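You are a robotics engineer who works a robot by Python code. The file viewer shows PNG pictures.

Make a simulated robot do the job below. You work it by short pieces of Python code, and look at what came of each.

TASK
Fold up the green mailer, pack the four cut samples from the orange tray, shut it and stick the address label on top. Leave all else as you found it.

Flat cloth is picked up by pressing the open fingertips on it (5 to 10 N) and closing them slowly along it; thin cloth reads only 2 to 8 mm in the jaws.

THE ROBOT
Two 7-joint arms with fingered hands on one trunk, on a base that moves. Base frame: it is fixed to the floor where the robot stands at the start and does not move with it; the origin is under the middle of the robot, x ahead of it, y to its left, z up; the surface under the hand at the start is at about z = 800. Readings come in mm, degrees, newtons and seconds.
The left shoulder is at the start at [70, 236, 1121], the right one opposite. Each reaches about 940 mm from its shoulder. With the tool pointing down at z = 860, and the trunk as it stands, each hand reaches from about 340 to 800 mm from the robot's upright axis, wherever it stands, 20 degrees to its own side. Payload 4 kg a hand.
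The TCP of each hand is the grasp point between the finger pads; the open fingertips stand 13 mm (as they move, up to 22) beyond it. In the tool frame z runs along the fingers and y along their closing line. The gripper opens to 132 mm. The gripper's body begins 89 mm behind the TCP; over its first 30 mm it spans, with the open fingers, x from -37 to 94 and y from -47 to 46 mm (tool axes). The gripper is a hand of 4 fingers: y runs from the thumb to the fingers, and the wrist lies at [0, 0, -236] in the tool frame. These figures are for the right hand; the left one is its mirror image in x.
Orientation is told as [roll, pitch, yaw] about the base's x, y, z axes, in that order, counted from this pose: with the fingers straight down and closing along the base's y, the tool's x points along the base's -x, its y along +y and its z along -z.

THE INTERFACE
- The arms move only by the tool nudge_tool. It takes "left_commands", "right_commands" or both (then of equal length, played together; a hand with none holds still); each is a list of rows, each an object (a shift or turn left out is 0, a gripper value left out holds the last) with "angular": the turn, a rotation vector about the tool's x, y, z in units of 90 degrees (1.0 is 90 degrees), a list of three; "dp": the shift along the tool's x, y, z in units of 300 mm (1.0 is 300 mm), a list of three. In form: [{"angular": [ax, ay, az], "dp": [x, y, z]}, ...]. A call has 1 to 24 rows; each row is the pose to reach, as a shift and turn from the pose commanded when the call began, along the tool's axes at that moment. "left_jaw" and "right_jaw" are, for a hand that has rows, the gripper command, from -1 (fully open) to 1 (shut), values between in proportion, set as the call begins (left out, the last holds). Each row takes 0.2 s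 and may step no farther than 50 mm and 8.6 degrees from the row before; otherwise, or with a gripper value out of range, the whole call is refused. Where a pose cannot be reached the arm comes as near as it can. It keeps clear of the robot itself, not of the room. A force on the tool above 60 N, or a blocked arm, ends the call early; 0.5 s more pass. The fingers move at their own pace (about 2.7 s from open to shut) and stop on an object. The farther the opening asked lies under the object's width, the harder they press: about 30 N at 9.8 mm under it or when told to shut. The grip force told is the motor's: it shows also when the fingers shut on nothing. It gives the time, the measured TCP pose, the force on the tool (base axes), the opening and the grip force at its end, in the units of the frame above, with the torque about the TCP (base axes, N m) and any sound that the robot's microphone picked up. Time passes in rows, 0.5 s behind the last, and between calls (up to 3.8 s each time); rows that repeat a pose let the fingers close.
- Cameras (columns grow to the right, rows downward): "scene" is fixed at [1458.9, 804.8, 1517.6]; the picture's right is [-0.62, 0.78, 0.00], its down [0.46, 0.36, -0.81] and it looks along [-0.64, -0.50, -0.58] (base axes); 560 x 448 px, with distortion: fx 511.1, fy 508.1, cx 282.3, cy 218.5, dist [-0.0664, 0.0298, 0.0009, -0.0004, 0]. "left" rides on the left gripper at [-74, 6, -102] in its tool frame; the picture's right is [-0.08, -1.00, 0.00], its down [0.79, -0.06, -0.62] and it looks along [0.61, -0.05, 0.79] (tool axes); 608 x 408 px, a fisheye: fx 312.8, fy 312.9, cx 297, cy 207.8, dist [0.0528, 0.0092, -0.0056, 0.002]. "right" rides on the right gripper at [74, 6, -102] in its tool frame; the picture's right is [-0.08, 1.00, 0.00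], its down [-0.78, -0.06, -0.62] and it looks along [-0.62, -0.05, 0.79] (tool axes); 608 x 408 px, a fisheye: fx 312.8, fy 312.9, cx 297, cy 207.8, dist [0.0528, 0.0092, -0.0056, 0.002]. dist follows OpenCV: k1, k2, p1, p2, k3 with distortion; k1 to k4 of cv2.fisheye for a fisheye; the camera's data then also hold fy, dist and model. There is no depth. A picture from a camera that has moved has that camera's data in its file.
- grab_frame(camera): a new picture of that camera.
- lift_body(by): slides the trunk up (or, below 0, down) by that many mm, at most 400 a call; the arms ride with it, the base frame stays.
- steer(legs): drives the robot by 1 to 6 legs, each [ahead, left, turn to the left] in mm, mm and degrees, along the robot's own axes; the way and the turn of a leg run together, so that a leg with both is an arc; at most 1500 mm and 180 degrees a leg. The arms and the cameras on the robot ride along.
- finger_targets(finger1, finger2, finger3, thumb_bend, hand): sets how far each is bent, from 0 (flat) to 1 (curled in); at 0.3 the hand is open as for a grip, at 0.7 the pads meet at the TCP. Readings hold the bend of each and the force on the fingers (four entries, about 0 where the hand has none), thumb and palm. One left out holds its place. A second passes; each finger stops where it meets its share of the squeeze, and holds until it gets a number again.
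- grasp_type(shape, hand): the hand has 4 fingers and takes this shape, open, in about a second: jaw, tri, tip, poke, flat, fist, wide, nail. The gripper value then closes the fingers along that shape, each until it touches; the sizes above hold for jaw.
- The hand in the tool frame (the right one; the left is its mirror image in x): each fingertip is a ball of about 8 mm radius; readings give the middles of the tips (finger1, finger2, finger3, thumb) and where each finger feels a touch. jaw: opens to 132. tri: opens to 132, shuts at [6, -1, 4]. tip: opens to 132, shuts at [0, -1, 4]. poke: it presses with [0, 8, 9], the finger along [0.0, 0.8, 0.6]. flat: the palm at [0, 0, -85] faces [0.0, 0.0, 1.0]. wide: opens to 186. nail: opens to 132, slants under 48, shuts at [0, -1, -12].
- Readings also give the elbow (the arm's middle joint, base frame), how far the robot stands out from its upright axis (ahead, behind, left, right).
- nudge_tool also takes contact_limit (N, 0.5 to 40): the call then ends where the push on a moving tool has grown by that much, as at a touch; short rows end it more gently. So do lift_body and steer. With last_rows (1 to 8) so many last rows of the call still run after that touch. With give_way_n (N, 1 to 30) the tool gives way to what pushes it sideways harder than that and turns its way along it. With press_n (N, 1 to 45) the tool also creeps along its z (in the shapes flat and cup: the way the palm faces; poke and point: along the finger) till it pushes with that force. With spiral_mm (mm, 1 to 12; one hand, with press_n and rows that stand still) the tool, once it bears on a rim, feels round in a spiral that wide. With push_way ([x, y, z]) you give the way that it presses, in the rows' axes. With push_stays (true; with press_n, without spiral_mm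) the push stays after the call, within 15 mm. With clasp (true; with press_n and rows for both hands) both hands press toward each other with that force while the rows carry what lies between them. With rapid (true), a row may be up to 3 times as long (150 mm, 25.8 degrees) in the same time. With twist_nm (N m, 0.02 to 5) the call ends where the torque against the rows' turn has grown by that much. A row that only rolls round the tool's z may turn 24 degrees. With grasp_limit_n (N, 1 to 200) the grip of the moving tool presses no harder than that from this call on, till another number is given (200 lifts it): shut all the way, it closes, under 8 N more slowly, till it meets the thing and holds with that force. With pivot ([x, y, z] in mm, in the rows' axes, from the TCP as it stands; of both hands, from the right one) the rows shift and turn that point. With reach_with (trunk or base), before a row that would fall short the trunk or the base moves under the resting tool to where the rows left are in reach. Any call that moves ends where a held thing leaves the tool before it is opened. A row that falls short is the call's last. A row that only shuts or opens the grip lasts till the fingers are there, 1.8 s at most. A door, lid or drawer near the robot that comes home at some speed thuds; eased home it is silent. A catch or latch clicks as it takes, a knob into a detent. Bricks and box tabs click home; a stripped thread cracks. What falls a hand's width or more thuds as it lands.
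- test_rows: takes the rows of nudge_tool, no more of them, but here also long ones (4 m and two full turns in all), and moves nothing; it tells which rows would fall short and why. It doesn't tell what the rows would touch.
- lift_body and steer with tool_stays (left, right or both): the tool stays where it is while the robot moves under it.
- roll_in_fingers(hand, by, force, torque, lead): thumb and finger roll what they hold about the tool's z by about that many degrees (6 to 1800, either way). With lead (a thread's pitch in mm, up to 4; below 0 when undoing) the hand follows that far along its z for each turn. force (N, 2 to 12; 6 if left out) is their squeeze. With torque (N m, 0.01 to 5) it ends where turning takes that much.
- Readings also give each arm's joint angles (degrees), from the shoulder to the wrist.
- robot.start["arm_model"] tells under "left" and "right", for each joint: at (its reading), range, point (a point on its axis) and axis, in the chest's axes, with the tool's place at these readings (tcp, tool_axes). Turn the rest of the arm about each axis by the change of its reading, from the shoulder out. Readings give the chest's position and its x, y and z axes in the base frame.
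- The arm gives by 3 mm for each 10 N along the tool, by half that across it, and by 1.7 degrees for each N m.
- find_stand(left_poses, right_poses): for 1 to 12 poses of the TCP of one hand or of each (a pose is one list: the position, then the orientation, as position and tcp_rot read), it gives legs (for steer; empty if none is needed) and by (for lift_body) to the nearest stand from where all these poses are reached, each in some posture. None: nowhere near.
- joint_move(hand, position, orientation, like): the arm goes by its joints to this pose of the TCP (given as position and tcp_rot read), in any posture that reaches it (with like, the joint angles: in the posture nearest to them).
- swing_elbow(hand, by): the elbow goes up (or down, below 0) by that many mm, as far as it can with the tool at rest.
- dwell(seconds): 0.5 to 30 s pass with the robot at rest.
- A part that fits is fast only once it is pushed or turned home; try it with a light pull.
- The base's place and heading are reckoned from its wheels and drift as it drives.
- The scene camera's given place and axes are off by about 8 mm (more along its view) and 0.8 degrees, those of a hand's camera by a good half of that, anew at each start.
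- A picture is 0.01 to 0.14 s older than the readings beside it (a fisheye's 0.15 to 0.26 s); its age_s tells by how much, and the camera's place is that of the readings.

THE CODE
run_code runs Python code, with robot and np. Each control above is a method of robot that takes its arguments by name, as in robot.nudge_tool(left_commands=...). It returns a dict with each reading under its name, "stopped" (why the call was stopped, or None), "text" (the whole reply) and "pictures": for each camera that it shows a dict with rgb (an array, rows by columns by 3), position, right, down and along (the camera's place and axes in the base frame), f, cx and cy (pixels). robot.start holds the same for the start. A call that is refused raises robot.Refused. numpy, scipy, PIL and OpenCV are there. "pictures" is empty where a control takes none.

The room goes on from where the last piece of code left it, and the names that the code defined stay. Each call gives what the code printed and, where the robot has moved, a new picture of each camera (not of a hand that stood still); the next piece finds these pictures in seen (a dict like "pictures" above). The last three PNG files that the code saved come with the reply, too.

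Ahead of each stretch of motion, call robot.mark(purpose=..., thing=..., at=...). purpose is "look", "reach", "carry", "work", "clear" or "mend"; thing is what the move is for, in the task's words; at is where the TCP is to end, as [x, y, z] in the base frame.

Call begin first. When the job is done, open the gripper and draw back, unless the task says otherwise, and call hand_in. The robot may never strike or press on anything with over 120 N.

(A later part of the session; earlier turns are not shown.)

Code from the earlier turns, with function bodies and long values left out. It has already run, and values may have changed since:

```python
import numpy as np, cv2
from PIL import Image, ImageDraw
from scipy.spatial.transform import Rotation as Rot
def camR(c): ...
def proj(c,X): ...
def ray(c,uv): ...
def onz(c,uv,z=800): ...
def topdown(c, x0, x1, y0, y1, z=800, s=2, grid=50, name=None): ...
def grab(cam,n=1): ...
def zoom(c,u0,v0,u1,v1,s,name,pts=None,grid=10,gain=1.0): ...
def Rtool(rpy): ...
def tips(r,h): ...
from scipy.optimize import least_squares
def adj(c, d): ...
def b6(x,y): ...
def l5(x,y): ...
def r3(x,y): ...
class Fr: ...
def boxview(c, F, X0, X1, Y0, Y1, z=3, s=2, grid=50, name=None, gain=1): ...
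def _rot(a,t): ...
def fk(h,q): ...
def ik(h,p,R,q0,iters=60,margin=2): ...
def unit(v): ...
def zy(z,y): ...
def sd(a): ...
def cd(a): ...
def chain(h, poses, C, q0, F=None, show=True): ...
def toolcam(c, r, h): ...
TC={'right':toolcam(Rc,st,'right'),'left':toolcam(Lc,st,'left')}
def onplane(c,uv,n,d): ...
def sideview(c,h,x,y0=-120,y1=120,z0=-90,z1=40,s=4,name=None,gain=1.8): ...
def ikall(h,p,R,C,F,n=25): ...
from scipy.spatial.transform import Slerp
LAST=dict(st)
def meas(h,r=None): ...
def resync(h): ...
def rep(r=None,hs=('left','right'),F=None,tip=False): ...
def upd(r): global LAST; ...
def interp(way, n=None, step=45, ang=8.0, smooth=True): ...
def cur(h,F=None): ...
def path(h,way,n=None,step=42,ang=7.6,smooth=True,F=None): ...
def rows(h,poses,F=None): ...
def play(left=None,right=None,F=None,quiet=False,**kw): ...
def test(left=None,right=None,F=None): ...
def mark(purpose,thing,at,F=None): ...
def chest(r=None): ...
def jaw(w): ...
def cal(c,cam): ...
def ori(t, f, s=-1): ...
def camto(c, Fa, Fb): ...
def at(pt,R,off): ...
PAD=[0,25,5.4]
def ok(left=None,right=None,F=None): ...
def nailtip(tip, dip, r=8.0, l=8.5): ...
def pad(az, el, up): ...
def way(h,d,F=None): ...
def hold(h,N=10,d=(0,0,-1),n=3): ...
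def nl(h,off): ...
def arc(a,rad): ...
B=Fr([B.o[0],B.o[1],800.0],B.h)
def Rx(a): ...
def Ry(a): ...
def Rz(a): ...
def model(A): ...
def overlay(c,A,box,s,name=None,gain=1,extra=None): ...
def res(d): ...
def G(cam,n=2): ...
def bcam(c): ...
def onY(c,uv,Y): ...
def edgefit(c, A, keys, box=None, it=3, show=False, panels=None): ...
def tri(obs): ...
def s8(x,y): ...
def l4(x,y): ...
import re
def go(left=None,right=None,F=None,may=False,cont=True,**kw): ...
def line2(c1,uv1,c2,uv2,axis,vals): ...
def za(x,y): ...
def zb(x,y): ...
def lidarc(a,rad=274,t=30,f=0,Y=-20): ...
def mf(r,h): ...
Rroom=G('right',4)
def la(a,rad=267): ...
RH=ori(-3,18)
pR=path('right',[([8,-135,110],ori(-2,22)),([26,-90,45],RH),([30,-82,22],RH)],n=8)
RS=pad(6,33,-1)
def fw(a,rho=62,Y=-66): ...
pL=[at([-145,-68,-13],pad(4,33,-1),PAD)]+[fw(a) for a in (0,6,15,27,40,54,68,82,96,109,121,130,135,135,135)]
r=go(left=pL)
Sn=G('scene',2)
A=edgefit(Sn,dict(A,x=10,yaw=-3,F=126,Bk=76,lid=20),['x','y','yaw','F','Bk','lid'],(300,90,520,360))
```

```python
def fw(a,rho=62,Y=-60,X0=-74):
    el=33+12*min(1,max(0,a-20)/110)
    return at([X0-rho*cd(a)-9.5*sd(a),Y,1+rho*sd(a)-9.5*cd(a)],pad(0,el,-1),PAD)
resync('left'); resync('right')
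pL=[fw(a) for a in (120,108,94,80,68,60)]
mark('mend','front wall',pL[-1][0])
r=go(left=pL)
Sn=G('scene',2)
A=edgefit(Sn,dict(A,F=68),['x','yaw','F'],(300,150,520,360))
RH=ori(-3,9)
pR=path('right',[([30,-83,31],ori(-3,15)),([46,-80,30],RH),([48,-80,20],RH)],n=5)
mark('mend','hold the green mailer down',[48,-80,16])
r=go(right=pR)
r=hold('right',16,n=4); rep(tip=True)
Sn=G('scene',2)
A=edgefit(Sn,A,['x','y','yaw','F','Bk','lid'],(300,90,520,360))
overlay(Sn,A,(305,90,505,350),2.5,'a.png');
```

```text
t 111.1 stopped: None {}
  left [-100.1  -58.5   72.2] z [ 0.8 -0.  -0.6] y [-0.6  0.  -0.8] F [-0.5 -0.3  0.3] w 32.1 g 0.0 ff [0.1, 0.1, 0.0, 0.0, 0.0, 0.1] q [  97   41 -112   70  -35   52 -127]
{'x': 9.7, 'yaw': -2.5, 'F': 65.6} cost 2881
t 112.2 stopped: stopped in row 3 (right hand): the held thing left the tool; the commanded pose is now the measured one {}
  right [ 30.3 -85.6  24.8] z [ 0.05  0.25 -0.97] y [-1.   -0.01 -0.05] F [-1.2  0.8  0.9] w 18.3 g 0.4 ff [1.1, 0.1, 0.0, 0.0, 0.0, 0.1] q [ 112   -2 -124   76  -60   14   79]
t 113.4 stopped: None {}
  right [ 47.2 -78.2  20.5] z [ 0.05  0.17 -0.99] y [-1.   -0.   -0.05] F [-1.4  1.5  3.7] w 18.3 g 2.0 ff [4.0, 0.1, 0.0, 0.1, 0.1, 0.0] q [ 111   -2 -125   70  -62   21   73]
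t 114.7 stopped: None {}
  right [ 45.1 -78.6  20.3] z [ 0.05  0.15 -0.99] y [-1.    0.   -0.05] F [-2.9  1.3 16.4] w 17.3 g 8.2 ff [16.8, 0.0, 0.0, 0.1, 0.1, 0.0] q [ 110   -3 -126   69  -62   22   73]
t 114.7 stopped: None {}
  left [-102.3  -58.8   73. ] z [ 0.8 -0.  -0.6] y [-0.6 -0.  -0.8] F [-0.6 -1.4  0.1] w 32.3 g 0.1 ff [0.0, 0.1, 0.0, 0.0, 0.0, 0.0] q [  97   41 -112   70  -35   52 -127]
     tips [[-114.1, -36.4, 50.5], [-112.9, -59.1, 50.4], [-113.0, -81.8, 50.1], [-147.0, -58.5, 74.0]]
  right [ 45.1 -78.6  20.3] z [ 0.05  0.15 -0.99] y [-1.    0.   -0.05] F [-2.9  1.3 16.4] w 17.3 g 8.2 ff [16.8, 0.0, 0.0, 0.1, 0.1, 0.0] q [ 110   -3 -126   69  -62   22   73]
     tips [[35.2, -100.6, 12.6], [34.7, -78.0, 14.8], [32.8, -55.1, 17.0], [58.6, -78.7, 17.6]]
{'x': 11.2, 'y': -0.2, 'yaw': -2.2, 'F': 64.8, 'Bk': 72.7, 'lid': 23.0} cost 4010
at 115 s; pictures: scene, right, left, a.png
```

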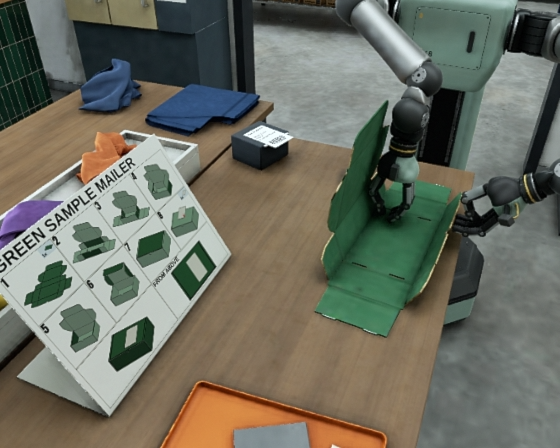

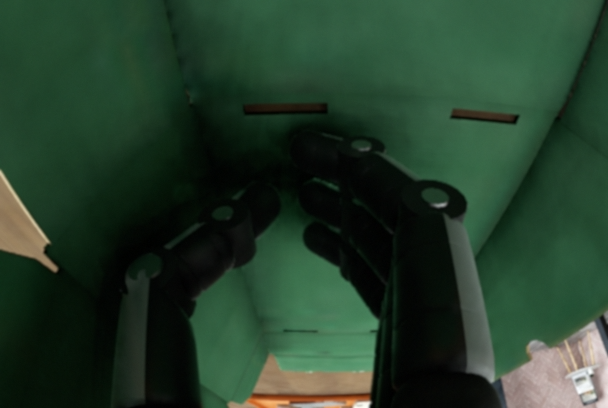

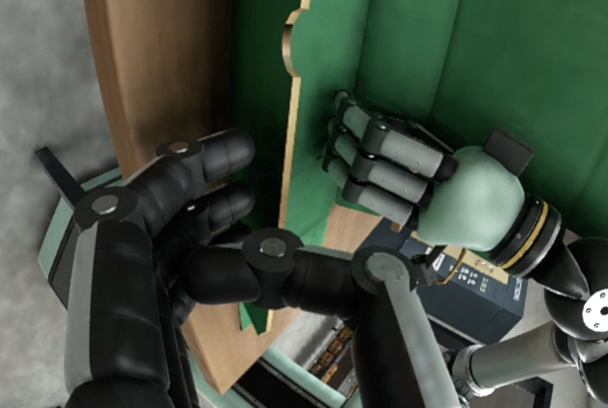

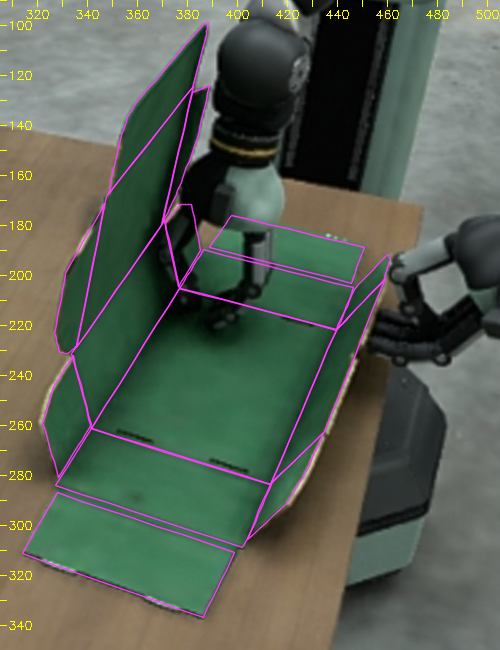

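```python
pL=[fw(a,X0=-71) for a in (68,82,97,112,125,135)]
mark('work','crease the front wall',fw(160,X0=-71)[0])
r=go(left=pL)
pL=[fw(a,X0=-71) for a in (140,145,150,155,160,163)]
r=go(left=pL,contact_limit=9); rep(tip=True)
Sn=G('scene',2)
A=edgefit(Sn,dict(A,F=155),['x','yaw','F'],(300,150,520,360))
overlay(Sn,A,(305,130,505,350),3,'a.png');
```

```text
t 116.4 stopped: None {}
  left [-22.4 -59.6  74.4] z [ 0.71 -0.   -0.71] y [-0.71  0.   -0.71] F [-3.  -0.9  1.5] w 32.4 g 2.7 ff [0.1, 0.1, 4.8, 0.0, 0.0, 0.1] q [ 100   33 -111   74  -38   42 -120]
t 118.0 stopped: stopped in row 4 (left hand): the force on the tool changed by as much as was asked; the commanded pose now lies on the row's line, as far along as the tool got {}
  left [-13.4 -60.4  69.8] z [ 0.7  -0.   -0.71] y [-0.71  0.   -0.7 ] F [-2.7  0.6  2.1] w 32.2 g 2.1 ff [0.0, 1.1, 2.6, 0.0, 0.0, 0.0] q [  99   32 -111   73  -38   42 -120]
t 118.0 stopped: stopped in row 4 (left hand): the force on the tool changed by as much as was asked; the commanded pose now lies on the row's line, as far along as the tool got {}
  left [-13.4 -60.4  69.8] z [ 0.7  -0.   -0.71] y [-0.71  0.   -0.7 ] F [-2.7  0.6  2.1] w 32.2 g 2.1 ff [0.0, 1.1, 2.6, 0.0, 0.0, 0.0] q [  99   32 -111   73  -38   42 -120]
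     tips [[-28.2, -38.0, 49.2], [-27.6, -60.8, 48.6], [-27.0, -83.9, 50.7], [-58.8, -59.9, 76.6]]
  right [ 49.  -78.1  19.5] z [ 0.05  0.16 -0.99] y [-1.    0.   -0.05] F [ 1.1  0.2 13.5] w 15.5 g 6.7 ff [13.6, 0.0, 0.0, 0.0, 0.0, 0.0] q [ 110   -3 -126   69  -62   22   73]
     tips [[42.5, -99.4, 13.4], [38.7, -77.3, 13.9], [36.8, -54.5, 16.3], [62.6, -78.2, 16.8]]
{'x': 18.7, 'yaw': -3.3, 'F': 154.2} cost 2938
at 118 s; pictures: scene, right, left, a.png
```

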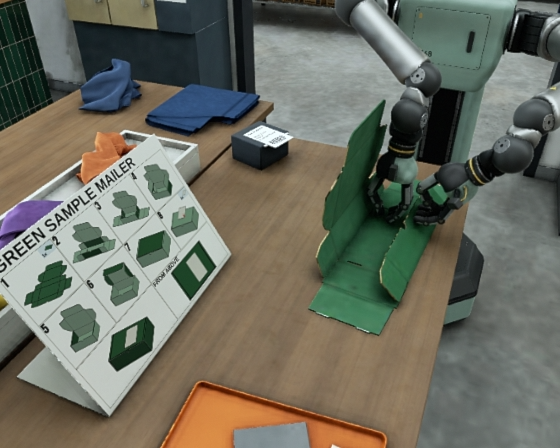

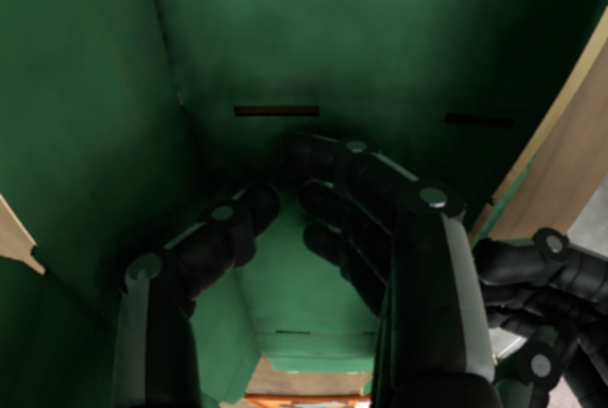

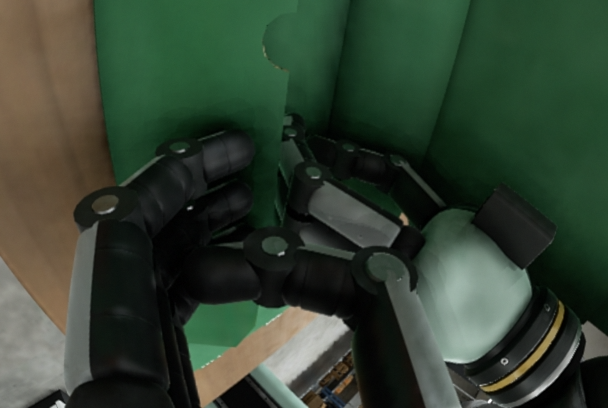

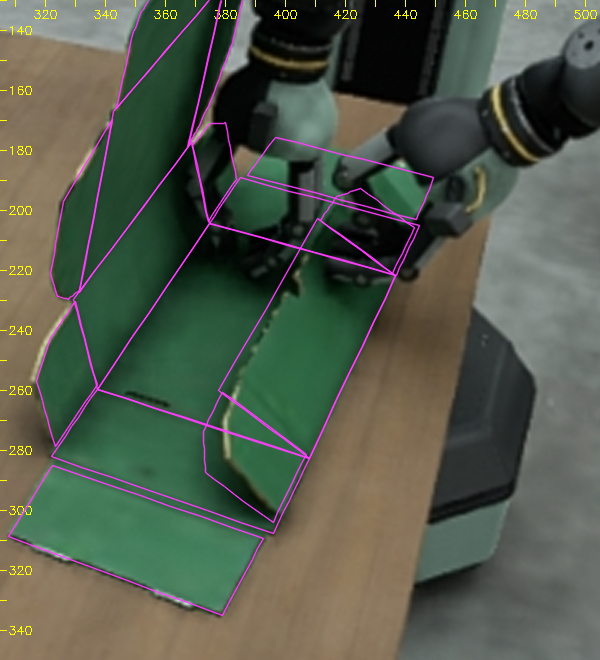

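```python
for i in range(3):
    r=upd(robot.dwell(seconds=4)); print(r['time'],mf(r,'left'),r['left_finger forces'],r.get('right_still pressing with'))
```

```text
122.1 [-4.6  0.1  2.6] [0.1, 3.8, 0.0, 0.0, 0.0, 0.0] 16
126.1 [-4.3  0.2  2.7] [0.1, 4.2, 0.0, 0.0, 0.1, 0.0] 16
130.1 [-3.3  0.2  1.8] [0.0, 2.6, 0.0, 0.0, 0.0, 0.0] 16
at 130 s; pictures: scene
```

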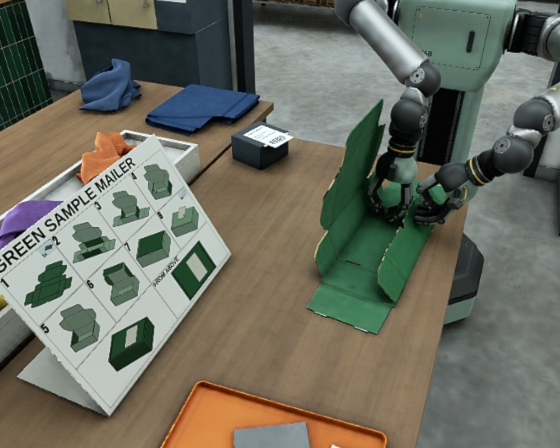

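```python
resync('left')
pL=[fw(a,X0=-66) for a in (132,120,106,92,80,70,62)]
mark('clear','front wall',pL[-1][0])
r=go(left=pL)
Sn=G('scene',3)
A=edgefit(Sn,dict(A,F=74),['x','y','yaw','F','Bk','lid'],(300,90,520,360))
overlay(Sn,A,(295,90,495,350),3,'a.png');
```

```text
t 131.9 stopped: None {}
  left [-92.9 -59.6  72.9] z [ 0.79 -0.   -0.61] y [-0.61  0.   -0.79] F [ 0.6  0.5 -0.8] w 32.1 g 0.2 ff [0.0, 0.0, 0.0, 0.0, 0.0, 0.0] q [  97   41 -112   71  -35   51 -126]
{'x': 23.6, 'y': 0.2, 'yaw': -3.1, 'F': 82.3, 'Bk': 72.9, 'lid': 22.5} cost 4110
at 132 s; pictures: scene, left, a.png
```

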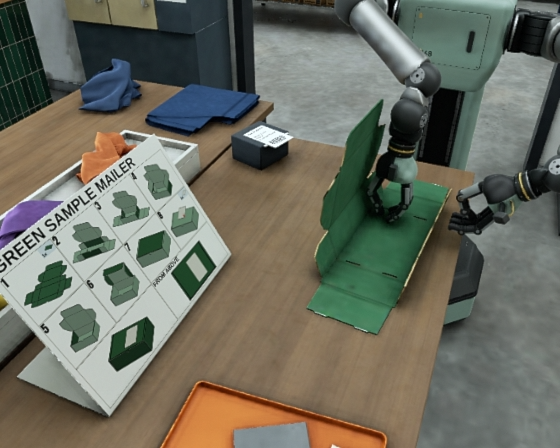

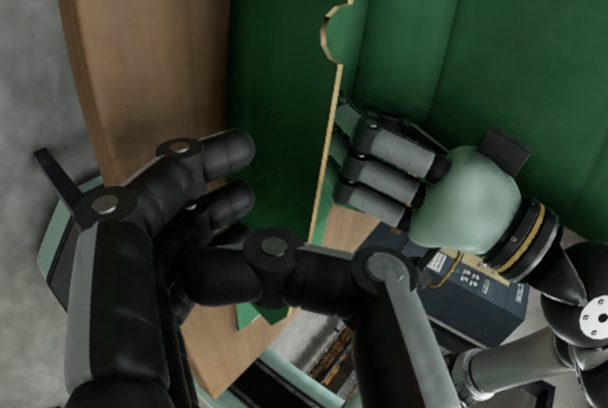

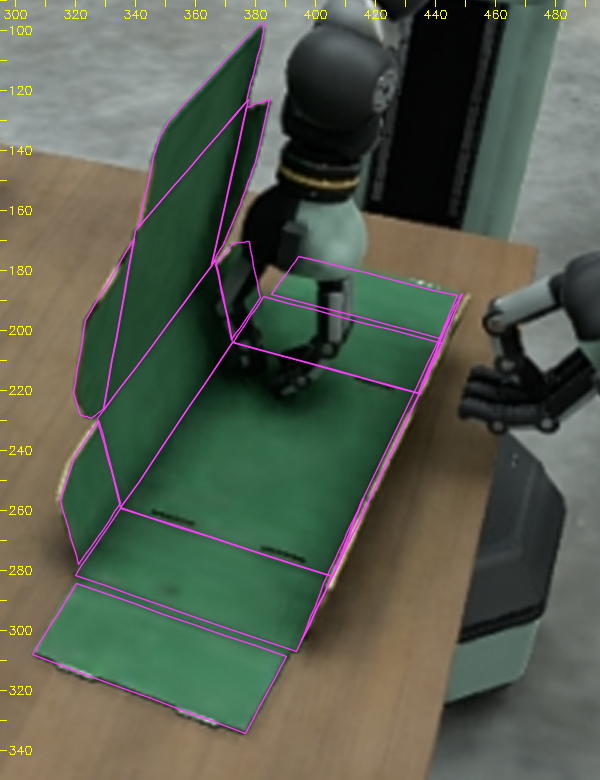

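```python
def mir(p,R):
    Mx=np.diag([1.,-1,1]); return Mx@np.array(p,float), Mx@R@np.diag([-1.,1,1])
def prefold(ps,bx=-77,r=38,yaw=0):
    d=np.array([0,-cd(ps),sd(ps)]); n=np.array([0,-sd(ps),-cd(ps)])
    return np.array([bx-62,-198,2])+r*d, zy(np.array([1,0,0])*cd(yaw)-d*sd(yaw),n)
sets={'ears y+X':[([24,-166,40],zy([0,1,-1],[1,0,0])),([24,-82,40],zy([0,1,-1],[1,0,0])),([-77,-82,40],zy([0,1,-1],[1,0,0]))],
'ears y-X':[([24,-166,40],zy([0,1,-1],[-1,0,0])),([24,-82,40],zy([0,1,-1],[-1,0,0])),([-77,-82,40],zy([0,1,-1],[-1,0,0]))],
'prefold':[prefold(a) for a in (0,30,60,90,110,135)],
'roll':[([-140,-185,15],pad(90,30,1)),([-100,-150,80],pad(90,45,1)),([-90,-140,80],pad(90,60,1)),([-85,-114,35],pad(90,90,1))],
'hold':[([-77,-40,14],pad(40,75,1))]}
for X,z in ((-580,1121),(-660,1121),(-660,1021),(-580,1220)):
    o=B.w([X,0,0]); C2=Fr([o[0],o[1],z],B.h); print('stand',X,z)
    for k,ps in sets.items():
        sols=ikall('right',np.array(ps[0][0],float),ps[0][1],C2,B,16); out=[]
        for s in sols:
            q,o_=chain('right',ps,C2,s[1],B,False)
            if max(e[0] for e in o_)<2: out.append((s[0],s[1],q,s[2]))
        print('  ',k,len(sols),len(out))
        for s in out[:1]+out[len(out)//2:len(out)//2+1]: print('      %.0f'%s[0],s[1].round(),s[2].round(),s[3].round())
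def floorview(c):
    return boxview(c,B,-1500,300,-1100,1000,-800,0.35,grid=200)
Image.fromarray(np.hstack([floorview(Rroom),floorview(G('left',1))])).save('a.png')
```

```text
stand -580 1121
   ears y+X 2 1
      2 [ 67.  42. -56.  73. -82.  19. 117.] [ 54.  47. -48. 105. -75.  10. 140.] [-254. -451.  232.]
      2 [ 67.  42. -56.  73. -82.  19. 117.] [ 54.  47. -48. 105. -75.  10. 140.] [-254. -451.  232.]
   ears y-X 9 8
      37 [  96.   48. -110.   83.  -43.   41.  -41.] [  93.   54. -104.  109.  -40.   22.  -28.] [-259. -474.  340.]
      6 [ 70.  44. -62.  74. -78.  23. -61.] [ 57.  49. -54. 106. -71.  12. -39.] [-255. -456.  243.]
   prefold 6 0
   roll 5 2
      34 [ 52.  74. -69. 110. -44.  36.  40.] [ 102.   28. -101.  105.  -82.    9.   76.] [-410. -562.  255.]
      20 [ 25.  65. -30. 108. -64.  30.  33.] [ 102.   28. -102.  105.  -81.    9.   76.] [-420. -543.  185.]
   hold 2 2
      12 [ 96.  27. -99. 111. -72.  -7. 134.] [ 96.  27. -99. 111. -72.  -7. 134.] [-192. -366.  354.]
      3 [ 88.  28. -88. 110. -81. -11. 131.] [ 88.  28. -88. 110. -81. -11. 131.] [-191. -368.  310.]
stand -660 1121
   ears y+X 3 3
      22 [  90.   31. -101.   48.  -62.   49.  118.] [ 76.  43. -77.  87. -61.  23. 137.] [-279. -385.  315.]
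      16 [ 101.   32. -131.   61.  -19.   57.  152.] [ 106.   41. -126.   93.  -22.   35.  158.] [-290. -402.  362.]
   ears y-X 9 9
      32 [  96.   33. -115.   56.  -43.   54.  -46.] [  91.   45. -101.   90.  -44.   30.  -34.] [-286. -399.  339.]
      8 [ 86.  27. -89.  39. -76.  42. -74.] [ 66.  39. -58.  84. -74.  15. -49.] [-271. -365.  300.]
   prefold 4 0
   roll 5 5
      47 [ 77.  64. -96.  95. -37.  43.  43.] [ 103.   21. -107.   84.  -79.   14.   63.] [-420. -535.  280.]
      26 [  94.   62. -121.   96.  -20.   46.   52.] [ 116.   16. -127.   89.  -61.   25.   71.] [-409. -531.  320.]
   hold 0 0
stand -660 1021
   ears y+X 3 3
      27 [ 104.   33. -111.   56.  -57.   57.  130.] [ 95.  45. -89.  92. -57.  32. 148.] [-292. -398.  285.]
      2 [ 96.  28. -91.  41. -82.  46. 109.] [ 77.  40. -58.  87. -80.  20. 139.] [-273. -369.  256.]
   ears y-X 3 3
      2 [ 116.   31. -145.   66.    0.   63.   -7.] [ 127.   35. -145.   96.   -4.   43.   -4.] [-307. -399.  333.]
      2 [ 96.  28. -91.  41. -82.  46. -71.] [ 77.  40. -58.  87. -80.  20. -41.] [-273. -369.  256.]
   prefold 5 0
   roll 4 2
      27 [ 70.  66. -68.  99. -57.  42.  45.] [ 116.   19. -110.   84.  -82.   26.   62.] [-432. -541.  175.]
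      7 [ 51.  57. -37.  96. -77.  33.  37.] [ 116.   19. -110.   84.  -82.   26.   62.] [-420. -518.  113.]
   hold 0 0
stand -580 1220
   ears y+X 4 4
      12 [  97.   40. -135.   78.  -12.   43.  150.] [  99.   44. -133.  103.  -13.   22.  153.] [-233. -443.  432.]
      2 [ 56.  36. -48.  62. -82.  11. 104.] [ 39.  40. -41.  96. -76.   1. 125.] [-258. -422.  273.]
   ears y-X 6 6
      37 [ 79.  45. -99.  73. -47.  36. -53.] [ 72.  51. -93. 101. -42.  16. -41.] [-250. -457.  366.]
      3 [ 56.  37. -50.  62. -81.  12. -76.] [ 40.  41. -42.  96. -75.   1. -55.] [-258. -424.  276.]
   prefold 9 0
   roll 6 6
      44 [ 54.  68. -86. 100. -34.  36.  33.] [ 85.  28. -97.  99. -82.  -5.  71.] [-383. -546.  330.]
      18 [  85.   65. -129.  101.   -9.   39.   44.] [ 107.   20. -127.  103.  -56.    8.   80.] [-346. -539.  387.]
   hold 6 6
      24 [ 100.   20. -123.  108.  -48.  -10.  134.] [ 100.   20. -123.  108.  -48.  -10.  134.] [-181. -330.  463.]
      3 [ 67.  27. -79. 103. -81. -28. 120.] [ 67.  27. -79. 103. -81. -28. 120.] [-212. -364.  302.]
at 132 s; pictures: a.png
```

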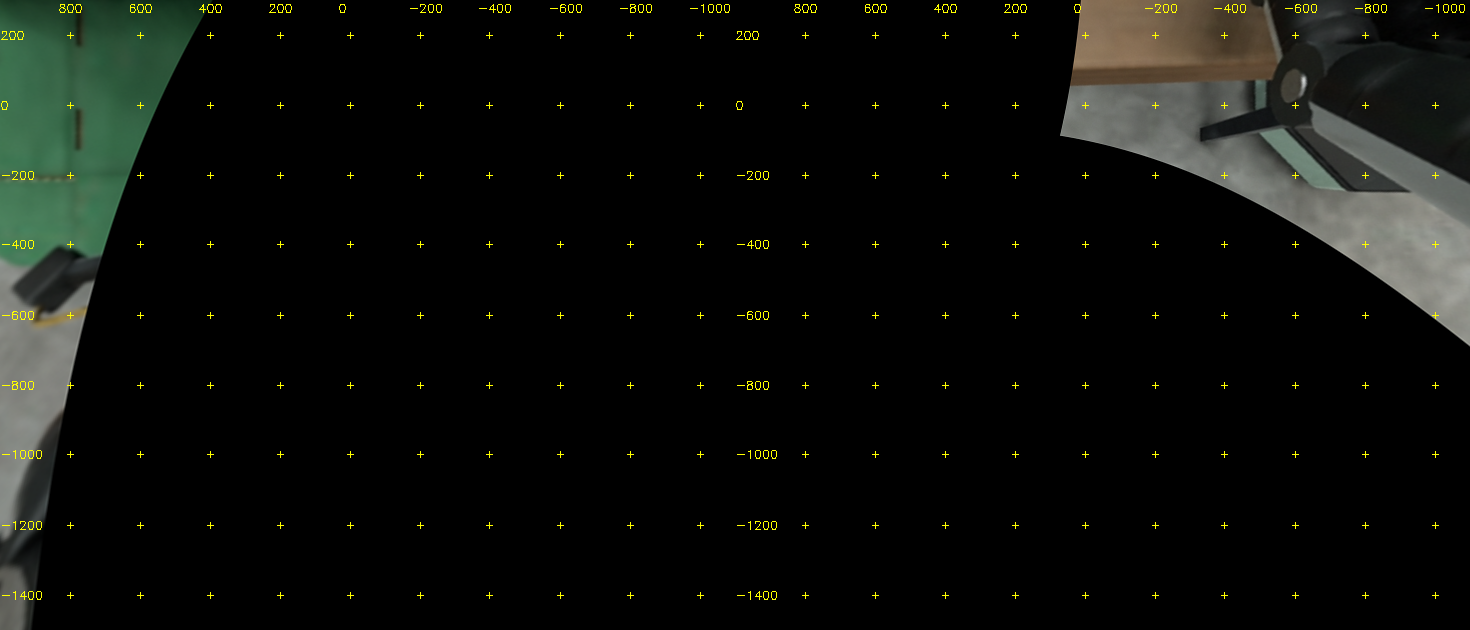

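```python
for X,z in ((-660,1121),(-720,1050)):
    o=B.w([X,0,0]); C2=Fr([o[0],o[1],z],B.h); print('stand',X,z)
    for yaw in (0,):
      for a in (0,70,135):
        p_,R_=prefold(a,yaw=yaw); sols=ikall('right',p_,R_,C2,B,24); print(' a',a,p_)
        sols.sort(key=lambda s:s[2][2])
        for s in sols[::max(1,len(sols)//5)]: print('      %.0f'%s[0],s[1].round(),s[2].round())
```

```text
stand -660 1121
 a 0 [-139. -236.    2.]
      3 [ -24.   26.  -22.  123.   31.   -7. -169.] [-695. -380.   21.]
      6 [ -19.   35.  -32.  123.   42.   -9. -166.] [-663. -421.   35.]
      11 [  -7.   46.  -51.  122.   58.  -13. -161.] [-605. -466.   60.]
      11 [  12.   52.  -76.  120.   73.  -18. -157.] [-536. -490.   90.]
      2 [  24.   53.  -92.  120.   82.  -21. -155.] [-498. -493.  107.]
 a 70 [-139.  -211.    37.7]
      15 [-29.  -1.  -5. 129.   4. -11. 106.] [-733. -228.    2.]
      15 [-24.  20. -21. 129.  28. -12. 113.] [-701. -344.    8.]
      2 [-28. -21.  10. 129. -19. -11. 100.] [-719. -116.   19.]
      2 [-28. -21.  10. 129. -19. -11. 100.] [-719. -116.   19.]
      15 [-19.  29. -30. 129.  39. -14. 116.] [-670. -392.   19.]
      3 [167. 143. 139. 128.  50. -15. 119.] [-633. -429.   34.]
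      17 [  1.  46. -60. 127.  65. -19. 123.] [-571. -466.   61.]
      2 [ 23.  50. -87. 126.  82. -24. 126.] [-496. -483.   96.]
      2 [ 23.  50. -88. 126.  82. -24. 126.] [-496. -483.   96.]
 a 135 [-139.  -171.1   28.9]
      17 [-24.  11. -23. 127.  26. -10.  41.] [-707. -291.   -4.]
      17 [-29.  -3. -12. 127.   9.  -8.  35.] [-731. -210.    2.]
      17 [-29.  -4. -11. 127.   7.  -8.  35.] [-733. -203.    3.]
      18 [-14.  28. -41. 126.  47. -13.  47.] [-644. -378.    7.]
      3 [ 18.  42. -83. 123.  81. -22.  55.] [-501. -447.   60.]
stand -720 1050
 a 0 [-139. -236.    2.]
      2 [ -13.   24.  -18.  126.   25.  -22. -170.] [-696. -369.  -69.]
      3 [ -12.   26.  -20.  126.   27.  -22. -169.] [-691. -380.  -65.]
      6 [  -8.   34.  -29.  126.   36.  -23. -166.] [-668. -419.  -46.]
      11 [  34.   55.  -87.  123.   73.  -33. -154.] [-527. -503.   66.]
      2 [  49.   55. -106.  123.   82.  -36. -151.] [-489. -501.   96.]
 a 70 [-139.  -211.    37.7]
      5 [-14. -18.   6. 131. -12. -26.  99.] [-705. -131.  -78.]
      3 [-14. -20.   8. 131. -14. -27.  98.] [-703. -119.  -75.]
      2 [-14. -21.   8. 131. -15. -27.  98.] [-702. -116.  -74.]
      2 [-14. -21.   8. 131. -15. -27.  98.] [-702. -115.  -73.]
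      14 [  4.  41. -44. 130.  51. -31. 121.] [-610. -444.  -25.]
      15 [ 10.  45. -52. 129.  57. -33. 123.] [-588. -461.   -7.]
      15 [ 18.  48. -63. 129.  63. -34. 125.] [-562. -476.   15.]
 a 135 [-139.  -171.1   28.9]
      16 [-10.  11. -23. 128.  28. -25.  39.] [-685. -290.  -93.]
      15 [-15.  -6. -11. 129.   9. -23.  32.] [-714. -192.  -90.]
      7 [-17. -16.  -4. 129.  -0. -23.  29.] [-717. -138.  -78.]
      16 [ -0.  27. -40. 128.  46. -28.  46.] [-631. -375.  -68.]
      8 [ 30.  43. -79. 126.  76. -36.  54.] [-512. -449.   14.]
      2 [ 37.  44. -87. 125.  82. -38.  56.] [-489. -452.   32.]
      2 [  82.   37. -113.  125.  -82. -111. -124.] [-363. -421.  199.]
      9 [  99.   29. -135.  127.  -56. -106. -131.] [-341. -387.  279.]
at 132 s; pictures: none, as the robot has not moved
```

```python
print(onplane(TC['right'],[(361,146),(434,194)],[1,0,0],33), onplane(TC['right'],[(222,212),(146,266)],[1,0,0],11))
sets={'ears':[([24,-166,40],zy([0,1,-1],[-1,0,0])),([24,-82,40],zy([0,1,-1],[-1,0,0])),([-94,-82,40],zy([0,1,-1],[-1,0,0]))],
'roll':[([-151,-245,28],pad(90,20,1)),([-110,-190,150],pad(90,30,1)),([-110,-35,120],pad(90,40,1)),([-110,-100,95],pad(90,42,1)),([-110,-114,25],pad(90,90,1))],
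'hold':[([-88,-45,14],zy([0.14,0,-1],[0,1,0]))]}
for X,z in ((-600,1121),(-600,1190),(-650,1121),(-650,1190)):
    o=B.w([X,0,0]); C2=Fr([o[0],o[1],z],B.h); print('stand',X,z)
    for k,ps in sets.items():
        ms=[]
        for p_,R_ in ps:
            sols=[s for s in ikall('right',np.array(p_,float),R_,C2,B,10) if s[2][2]>150]; ms.append(round(sols[0][0]) if sols else None)
        print('  ',k,ms)
```

```text
[[ 33.   26.  -14. ]
 [ 33.   40.3 -40.9]] [[ 11.  -22.8 -15.3]
 [ 11.  -43.8 -40.7]]
stand -600 1121
   ears [35, 39, 5]
   roll [44, 35, 16, 31, 2]
   hold [2]
stand -600 1190
   ears [21, 30, 12]
   roll [45, 39, 26, 32, 3]
   hold [7]
stand -650 1121
   ears [None, 24, 22]
   roll [41, 39, 3, 24, 5]
   hold [23]
stand -650 1190
   ears [30, 8, 40]
   roll [33, 5, None, 43, 2]
   hold [11]
at 132 s; pictures: none, as the robot has not moved
```

```python
resync('left'); resync('right')
ER=zy([-1,0,-1],[0,-1,0]); EL=zy([1,0,-1],[0,-1,0])
def sl(Ra,Rb,t): return Slerp([0,1],Rot.from_matrix([Ra,Rb]))(t).as_matrix()
p,R=cur('right')
wR=[(p+[-6,0,22],R),([15,-105,105],ori(-5,15)),([15,-235,185],sl(ori(-5,15),ER,0.15)),([170,-290,205],sl(R,ER,0.55)),([335,-240,195],ER)]
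p,R=cur('left')
wL=[(p+[-35,-10,20],R),([-190,-150,150],sl(R,EL,0.5)),([-238,-235,195],EL)]
pR=path('right',wR); n=len(pR); pL=path('left',wL,n=n); print(n)
mark('clear','green mailer',pR[-1][0])
r=go(pL,pR)
Sn=G('scene',3)
A=edgefit(Sn,dict(A,F=80,Bk=78),['x','y','yaw','F','Bk','lid'],(300,90,520,360))
overlay(Sn,A,(295,90,495,350),3,'a.png');
```

```text
17
t 132.7 stopped: stopped in row 3 (right hand): the held thing left the tool; the commanded pose is now the measured one {}
  left [-118.9  -64.7   85.3] z [ 0.79 -0.   -0.61] y [-0.61 -0.01 -0.79] F [ 1.  -0.6  0.1] w 32.1 g 0.2 ff [0.0, 0.0, 0.0, 0.0, 0.0, 0.1] q [ 100   44 -113   73  -37   53 -127]
  right [ 36.1 -77.2  47.8] z [ 0.06  0.17 -0.98] y [-1.   -0.   -0.06] F [ 0.2 -0.6 -0.7] w 18.9 g 0.0 ff [0.1, 0.0, 0.1, 0.0, 0.0, 0.0] q [ 112   -4 -122   69  -66   22   73]
Traceback (most recent call last):
  File "code61", line 11, in <module>
    r=go(pL,pR)
  File "code30", line 13, in go
    return go(rest('left',left),rest('right',right),F,may,False,**kw2)
  File "code30", line 5, in go
    r=play(left,right,F,**kw)
  File "code9", line 47, in play
    r=upd(robot.nudge_tool(**a,**kw))
          ~~~~~~~~~~~~~~~~^^^^^^^^^^
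Refused: row 1 steps farther than a row can; nothing moved
at 133 s; pictures: scene, right, left
```

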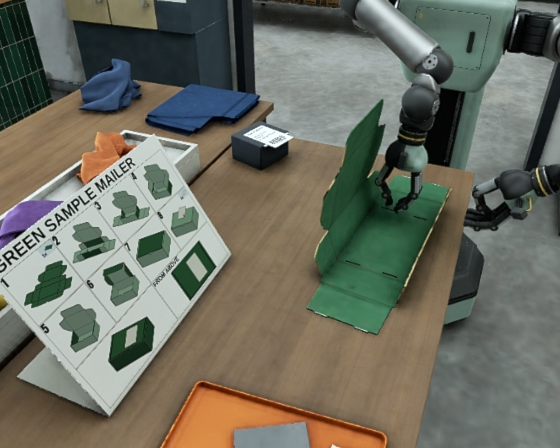

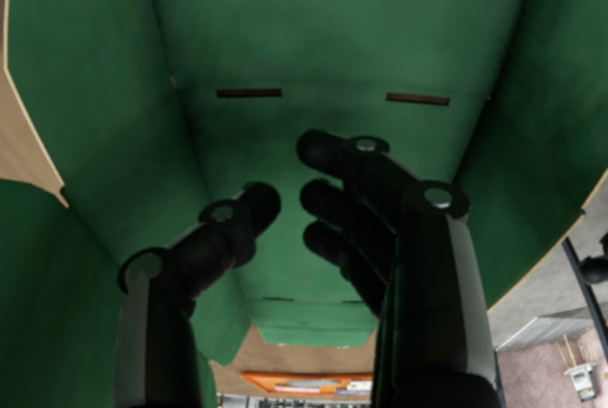

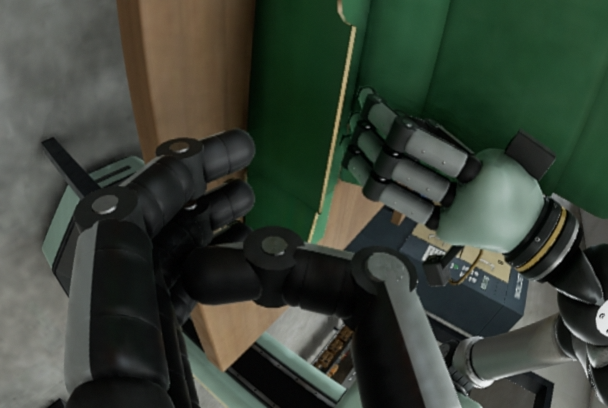

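```python
def stepok(a,b): return np.linalg.norm(a[0]-b[0])<=48.5 and np.degrees(Rot.from_matrix(a[1].T@b[1]).magnitude())<=8.4
def go(left=None,right=None,F=None,may=False,cont=True,**kw):
    if not ok(left,right,F): raise RuntimeError('not in reach')
    r=play(left,right,F,**kw)
    if r['stopped'] and cont and 'held thing left' in r['stopped']:
        m=re.search(r'row (\d+)',r['stopped']); k=int(m.group(1)) if m else 99
        P={h:v for h,v in (('left',left),('right',right)) if v}; n=max(len(v) for v in P.values())
        P={h:list(v)+[v[-1]]*(n-len(v)) for h,v in P.items()}
        k0=next((i for i in range(min(k-1,n-1),-1,-1) if all(stepok(cur(h,F),v[i]) for h,v in P.items())),None)
        if k0 is None: raise RuntimeError('cannot resume')
        kw2={a:b for a,b in kw.items() if not a.endswith('_jaw')}
        return go(P['left'][k0:] if 'left' in P else None,P['right'][k0:] if 'right' in P else None,F,may,False,**kw2)
    if r['stopped'] and not may and 'contact_limit' not in kw: raise RuntimeError('stopped: '+r['stopped'])
    return r
pR=path('right',wR[1:]); n=len(pR); pL=path('left',wL[1:],n=n); print(n)
r=go(pL,pR)
Sn=G('scene',3)
A=edgefit(Sn,dict(A,F=80,Bk=78),['x','y','yaw','F','Bk','lid'],(300,90,520,360))
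overlay(Sn,A,(295,90,495,350),3,'a.png');
```

```text
16
t 137.2 stopped: None {}
  left [-241.1 -240.4  194.6] z [ 0.71  0.01 -0.7 ] y [-0.   -1.   -0.01] F [0.5 0.1 0.3] w 32.4 g 0.1 ff [0.1, 0.0, 0.0, 0.1, 0.0, 0.0] q [113  75 -97 103 -74  47 -48]
  right [ 333.9 -246.9  195.1] z [-0.71  0.01 -0.7 ] y [-0.   -1.   -0.01] F [ 0.4 -0.5  0.8] w 18.9 g 0.0 ff [0.0, 0.0, 0.0, 0.1, 0.0, 0.0] q [ 129   75 -116  104  -70   50  -49]
{'x': 24.0, 'y': 0.2, 'yaw': -3.2, 'F': 84.0, 'Bk': 73.3, 'lid': 22.2} cost 3504
at 137 s; pictures: scene, right, left, a.png
```

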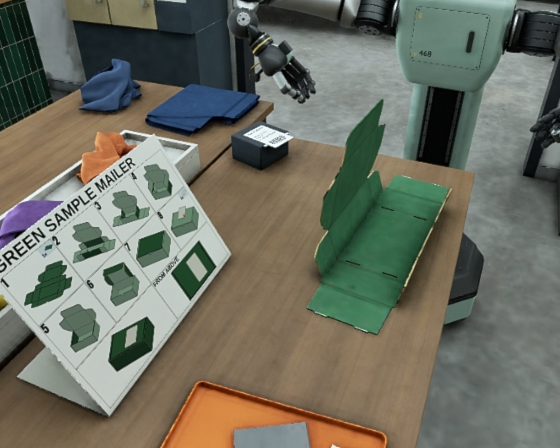

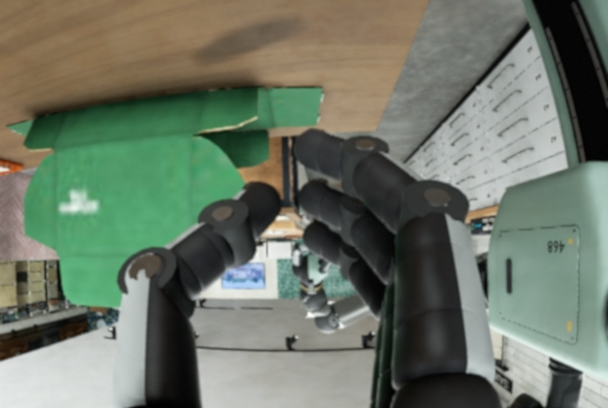

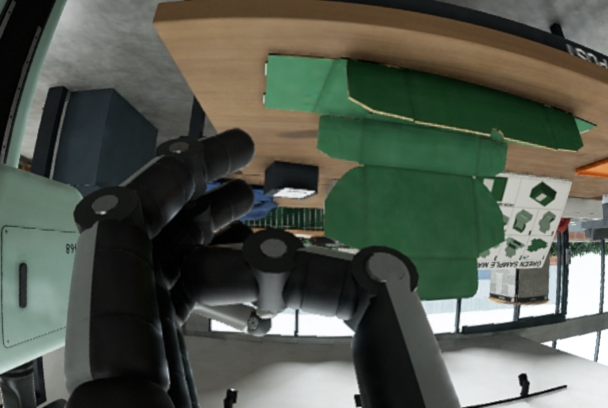

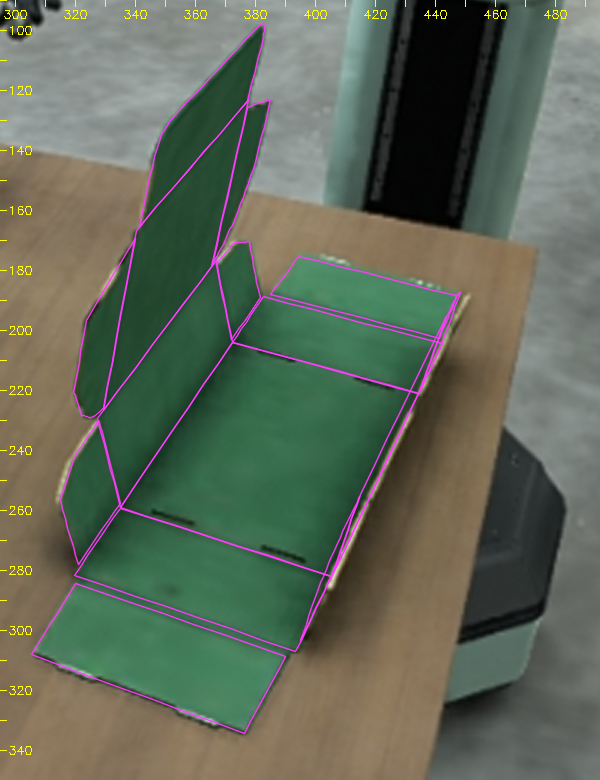

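```python
def legs_to(ways):
    x,y,h=LAST['robot x, y, heading']; out=[]
    for X,Y,H in ways:
        t=B.w([X,Y,0])[:2]; th=((B.h+H-h+180)%360)-180
        v=Rz(-(h+th/2))[:2,:2]@(t-[x,y])/np.sinc(np.radians(th/2)/np.pi)
        out.append([float(round(v[0])),float(round(v[1])),float(round(th,1))]); x,y=t; h+=th
    return out
lg=legs_to([(-400,-700,56),(-632,-22,2)]); print(lg)
mark('reach','green mailer, ears',[-150,-290,195])
r=upd(robot.steer(legs=lg))
for h in ('left','right'): resync(h)
rep(); print(r['robot x, y, heading'],B.l(r['chest position']),r['stands out'])
Sn=G('scene',3); Rn=G('right',2); Ln=G('left',2)
a=overlay(Rn,A,(0,0,608,408),1.3); b=overlay(Ln,A,(0,0,608,408),1.3)
Image.fromarray(np.hstack([a,b])).save('a.png')
```

```text
[[-112.0, 432.0, -33.5], [131.0, 732.0, -54.0]]
t 143.7 stopped: None {}
  left [-180.   255.6  195.7] z [ 0.06 -0.71 -0.71] y [-1.   -0.07 -0.01] F [ 0.1  0.6 -0.5] w 32.3 g 0.0 ff [0.0, 0.1, 0.1, 0.0, 0.0, 0.0] q [113  75 -97 103 -74  47 -48]
  right [-144.1 -317.   194.7] z [-0.04  0.71 -0.71] y [-1.   -0.07 -0.01] F [ 0.2 -0.5 -0.3] w 18.9 g 0.0 ff [0.0, 0.0, 0.1, 0.0, 0.1, 0.0] q [ 129   74 -116  103  -70   50  -48]
[420.5, 1048.0, -72.4] [-635.   -59.2  314.4] [535.0, 288.0, 632.0, 636.0]
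at 144 s; pictures: scene, right, left, a.png
```

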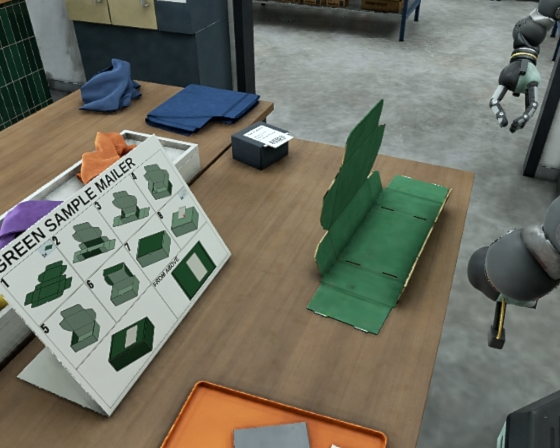

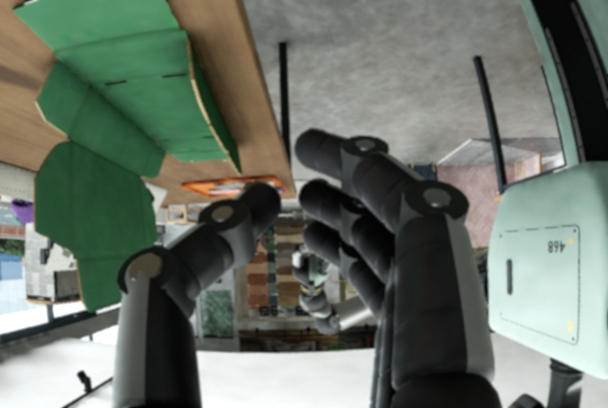

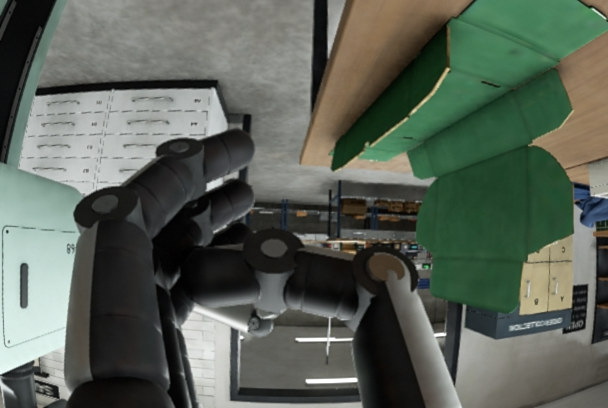

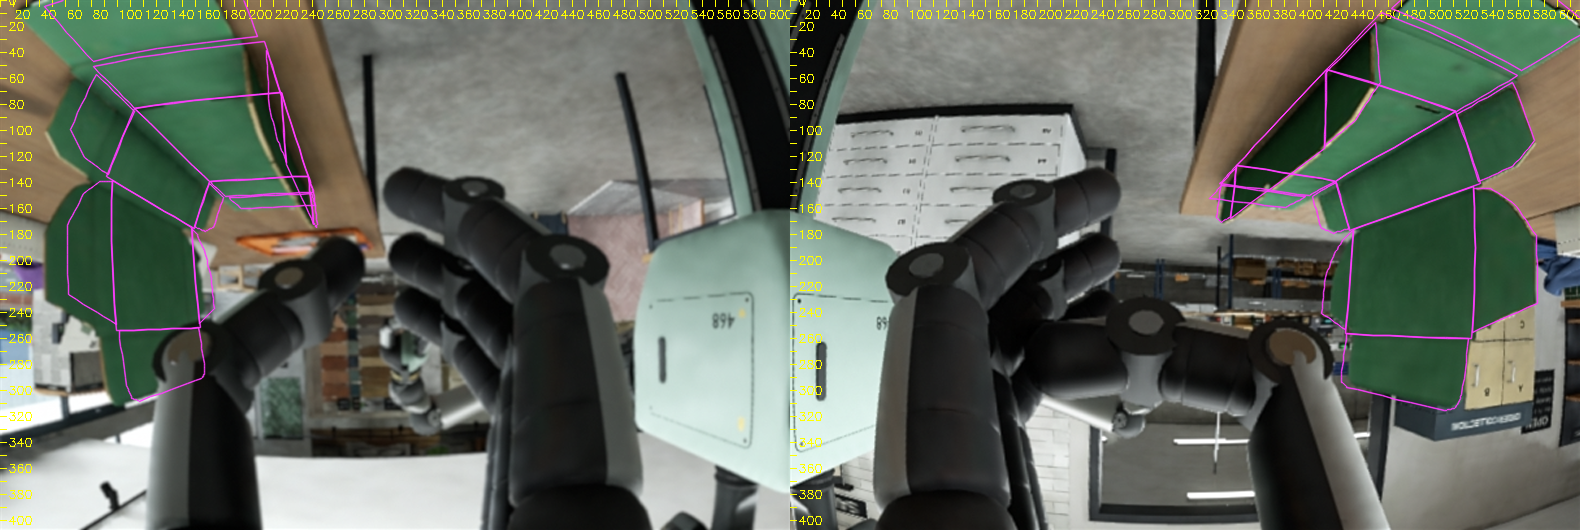

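```python
from scipy.ndimage import map_coordinates
def greenness(c):
    rgb=cv2.GaussianBlur(c['rgb'].astype(np.float32),(0,0),0.6)
    g=(rgb[...,1]-0.6*rgb[...,0]-0.4*rgb[...,2])/(rgb.mean(-1)+14)
    hand=(rgb.mean(-1)<75)&(np.abs(g)<0.12)&(rgb[...,0]-rgb[...,2]<14)
    return g,hand
def samples(A):
    M=model(A); out=[]
    for n,P in M.items():
        for i in range(len(P)):
            L=np.linalg.norm(P[(i+1)%len(P)]-P[i]); k=max(1,int(L/9))
            out+=[(n,i,(j+0.5)/k) for j in range(k)]
    return out
def spts(A,S,dt=0):
    M=model(A); return np.array([M[n][i]+(M[n][(i+1)%len(M[n])]-M[n][i])*(t+dt) for n,i,t in S])
def render(c,A,F):
    m=np.zeros(c['rgb'].shape[:2],np.uint8)
    for n,P in model(A).items():
        Q=np.concatenate([np.linspace(P[i],P[(i+1)%len(P)],8,endpoint=False) for i in range(len(P))])
        cv2.fillPoly(m,[(np.clip(proj(c,F.w(Q)),-2000,2000)*16).round().astype(np.int32)],255,8,4)
    return cv2.morphologyEx(m,cv2.MORPH_CLOSE,np.ones((3,3),np.uint8))
def fit(cams,A,keys,frame=False,R0=(14,8,4,3),prior=30,verbose=True):
    # cams: scene (fixed to B) and hand cameras; frame=True also moves B against the hands
    global B
    A=dict(A); d=np.zeros(4); S=samples(A); GG=[greenness(c) for c in cams]
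    def Fof(c,d): return B if c['model']!='fisheye' else Fr(B.w([d[0],d[1],d[3]]),B.h+d[2])
    v0=np.array([A[k] for k in keys],float)
    for R in R0:
        obs=[]; X=spts(A,S); X2=spts(A,S,0.02)
        for c,(g,hand) in zip(cams,GG):
            F=Fof(c,d); m=render(c,A,F); uv=proj(c,F.w(X)); t=proj(c,F.w(X2))-uv; t/=np.linalg.norm(t,axis=1)[:,None]+1e-9; nn=np.c_[t[:,1],-t[:,0]]
            def smp(im,p,o=0): return map_coordinates(im,[p[...,1],p[...,0]],order=o,mode='constant',cval=-1)
            mf_=m.astype(np.float32); a=smp(mf_,uv+2.5*nn); b=smp(mf_,uv-2.5*nn)
            sel=((a==0)&(b==255))|((a==255)&(b==0)); nn[a==255]*=-1
            ss=np.arange(-R-2,R+2.01,0.5); p=uv[:,None]+ss[None,:,None]*nn[:,None]
            pr=smp(g,p,1); hd=smp(hand.astype(np.float32),p)
            I=[];T=[]
            for i in np.where(sel)[0]:
                if (hd[i]<0).any(): continue
                x=pr[i]; cr=np.where((x[:-1]>0.17)&(x[1:]<=0.17))[0]; cr=[j for j in cr if 3<=j<len(ss)-5 and x[j-3]>0.22 and x[j+4]<0.1 and hd[i][j:j+5].max()==0]
                if not cr: continue
                j=min(cr,key=lambda j:abs(ss[j])); I.append(i); T.append(ss[j]+0.5*(x[j]-0.17)/(x[j]-x[j+1]))
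            I=np.array(I,int); obs.append((c,I,uv[I]+np.array(T)[:,None]*nn[I] if len(I) else np.zeros((0,2)),nn[I]))
        def res(v):
            a=dict(A); a.update(zip(keys,v[:len(keys)])); dd=v[len(keys):] if frame else d; X=spts(a,S)
            r=[((proj(c,Fof(c,dd).w(X[I]))-q)*n_).sum(1) for c,I,q,n_ in obs if len(I)]
            r.append((v[:len(keys)]-v0)/prior)
            if frame: r.append([dd[3]/0.5])
            return np.concatenate(r)
        v=np.r_[[A[k] for k in keys],d if frame else []]
        s=least_squares(res,v,loss='soft_l1',f_scale=max(1,R/4),diff_step=None,x_scale=1.0,max_nfev=15)
        A.update(zip(keys,map(float,s.x[:len(keys)])))
        if frame: d=s.x[len(keys):]
    if verbose: print({k:round(A[k],1) for k in keys},'n',[len(o[1]) for o in obs],'rms %.2f'%np.sqrt(np.mean(s.fun**2)),d if frame else '')
    if frame: B=Fr(B.w([d[0],d[1],0]),B.h+d[2])
    return A
Bprev=B
A=fit([Sn],A,['x','y','yaw','F','Bk','lid'],R0=(4,3))
A=fit([Sn,Rn,Ln],A,['x','y','yaw','F','Bk','lid','tuck'],frame=True,R0=(22,14,8,4,3))
Sn=G('scene',3)
a=overlay(Rn,A,(0,0,330,330),2); b=overlay(Ln,A,(300,0,608,330),2); c=zoom(Sn,470,40,560,172,5,None,pts=proj(Sn,tips(LAST,'right')),gain=1.5)
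Image.fromarray(np.hstack([a,b,c])).save('a.png'); rep(); print(B.l(LAST['chest position']),LAST['robot x, y, heading'][2]-B.h)
```

```text
{'x': 24.3, 'y': -0.0, 'yaw': -3.1, 'F': 80.0, 'Bk': 74.2, 'lid': 21.1} n [297] rms 0.61 
{'x': 24.3, 'y': -0.5, 'yaw': -3.1, 'F': 79.4, 'Bk': 73.9, 'lid': 21.2, 'tuck': 2.1} n [295, 189, 168] rms 1.02 [12.  -9.1  0.9 -0.7]
t 143.7 stopped: None {}
  left [-188.1  267.5  195.7] z [ 0.05 -0.71 -0.71] y [-1.   -0.06 -0.01] F [ 0.2  0.6 -0.5] w 32.3 g 0.0 ff [0.0, 0.1, 0.1, 0.0, 0.0, 0.0] q [113  75 -97 103 -74  47 -48]
  right [-160.7 -305.6  194.7] z [-0.03  0.71 -0.71] y [-1.   -0.05 -0.01] F [ 0.2 -0.5 -0.3] w 18.9 g 0.0 ff [0.0, 0.0, 0.1, 0.0, 0.1, 0.0] q [ 129   74 -116  103  -70   50  -48]
[-647.7  -40.5  314.4] 3.044494434039251
at 144 s; pictures: a.png
```

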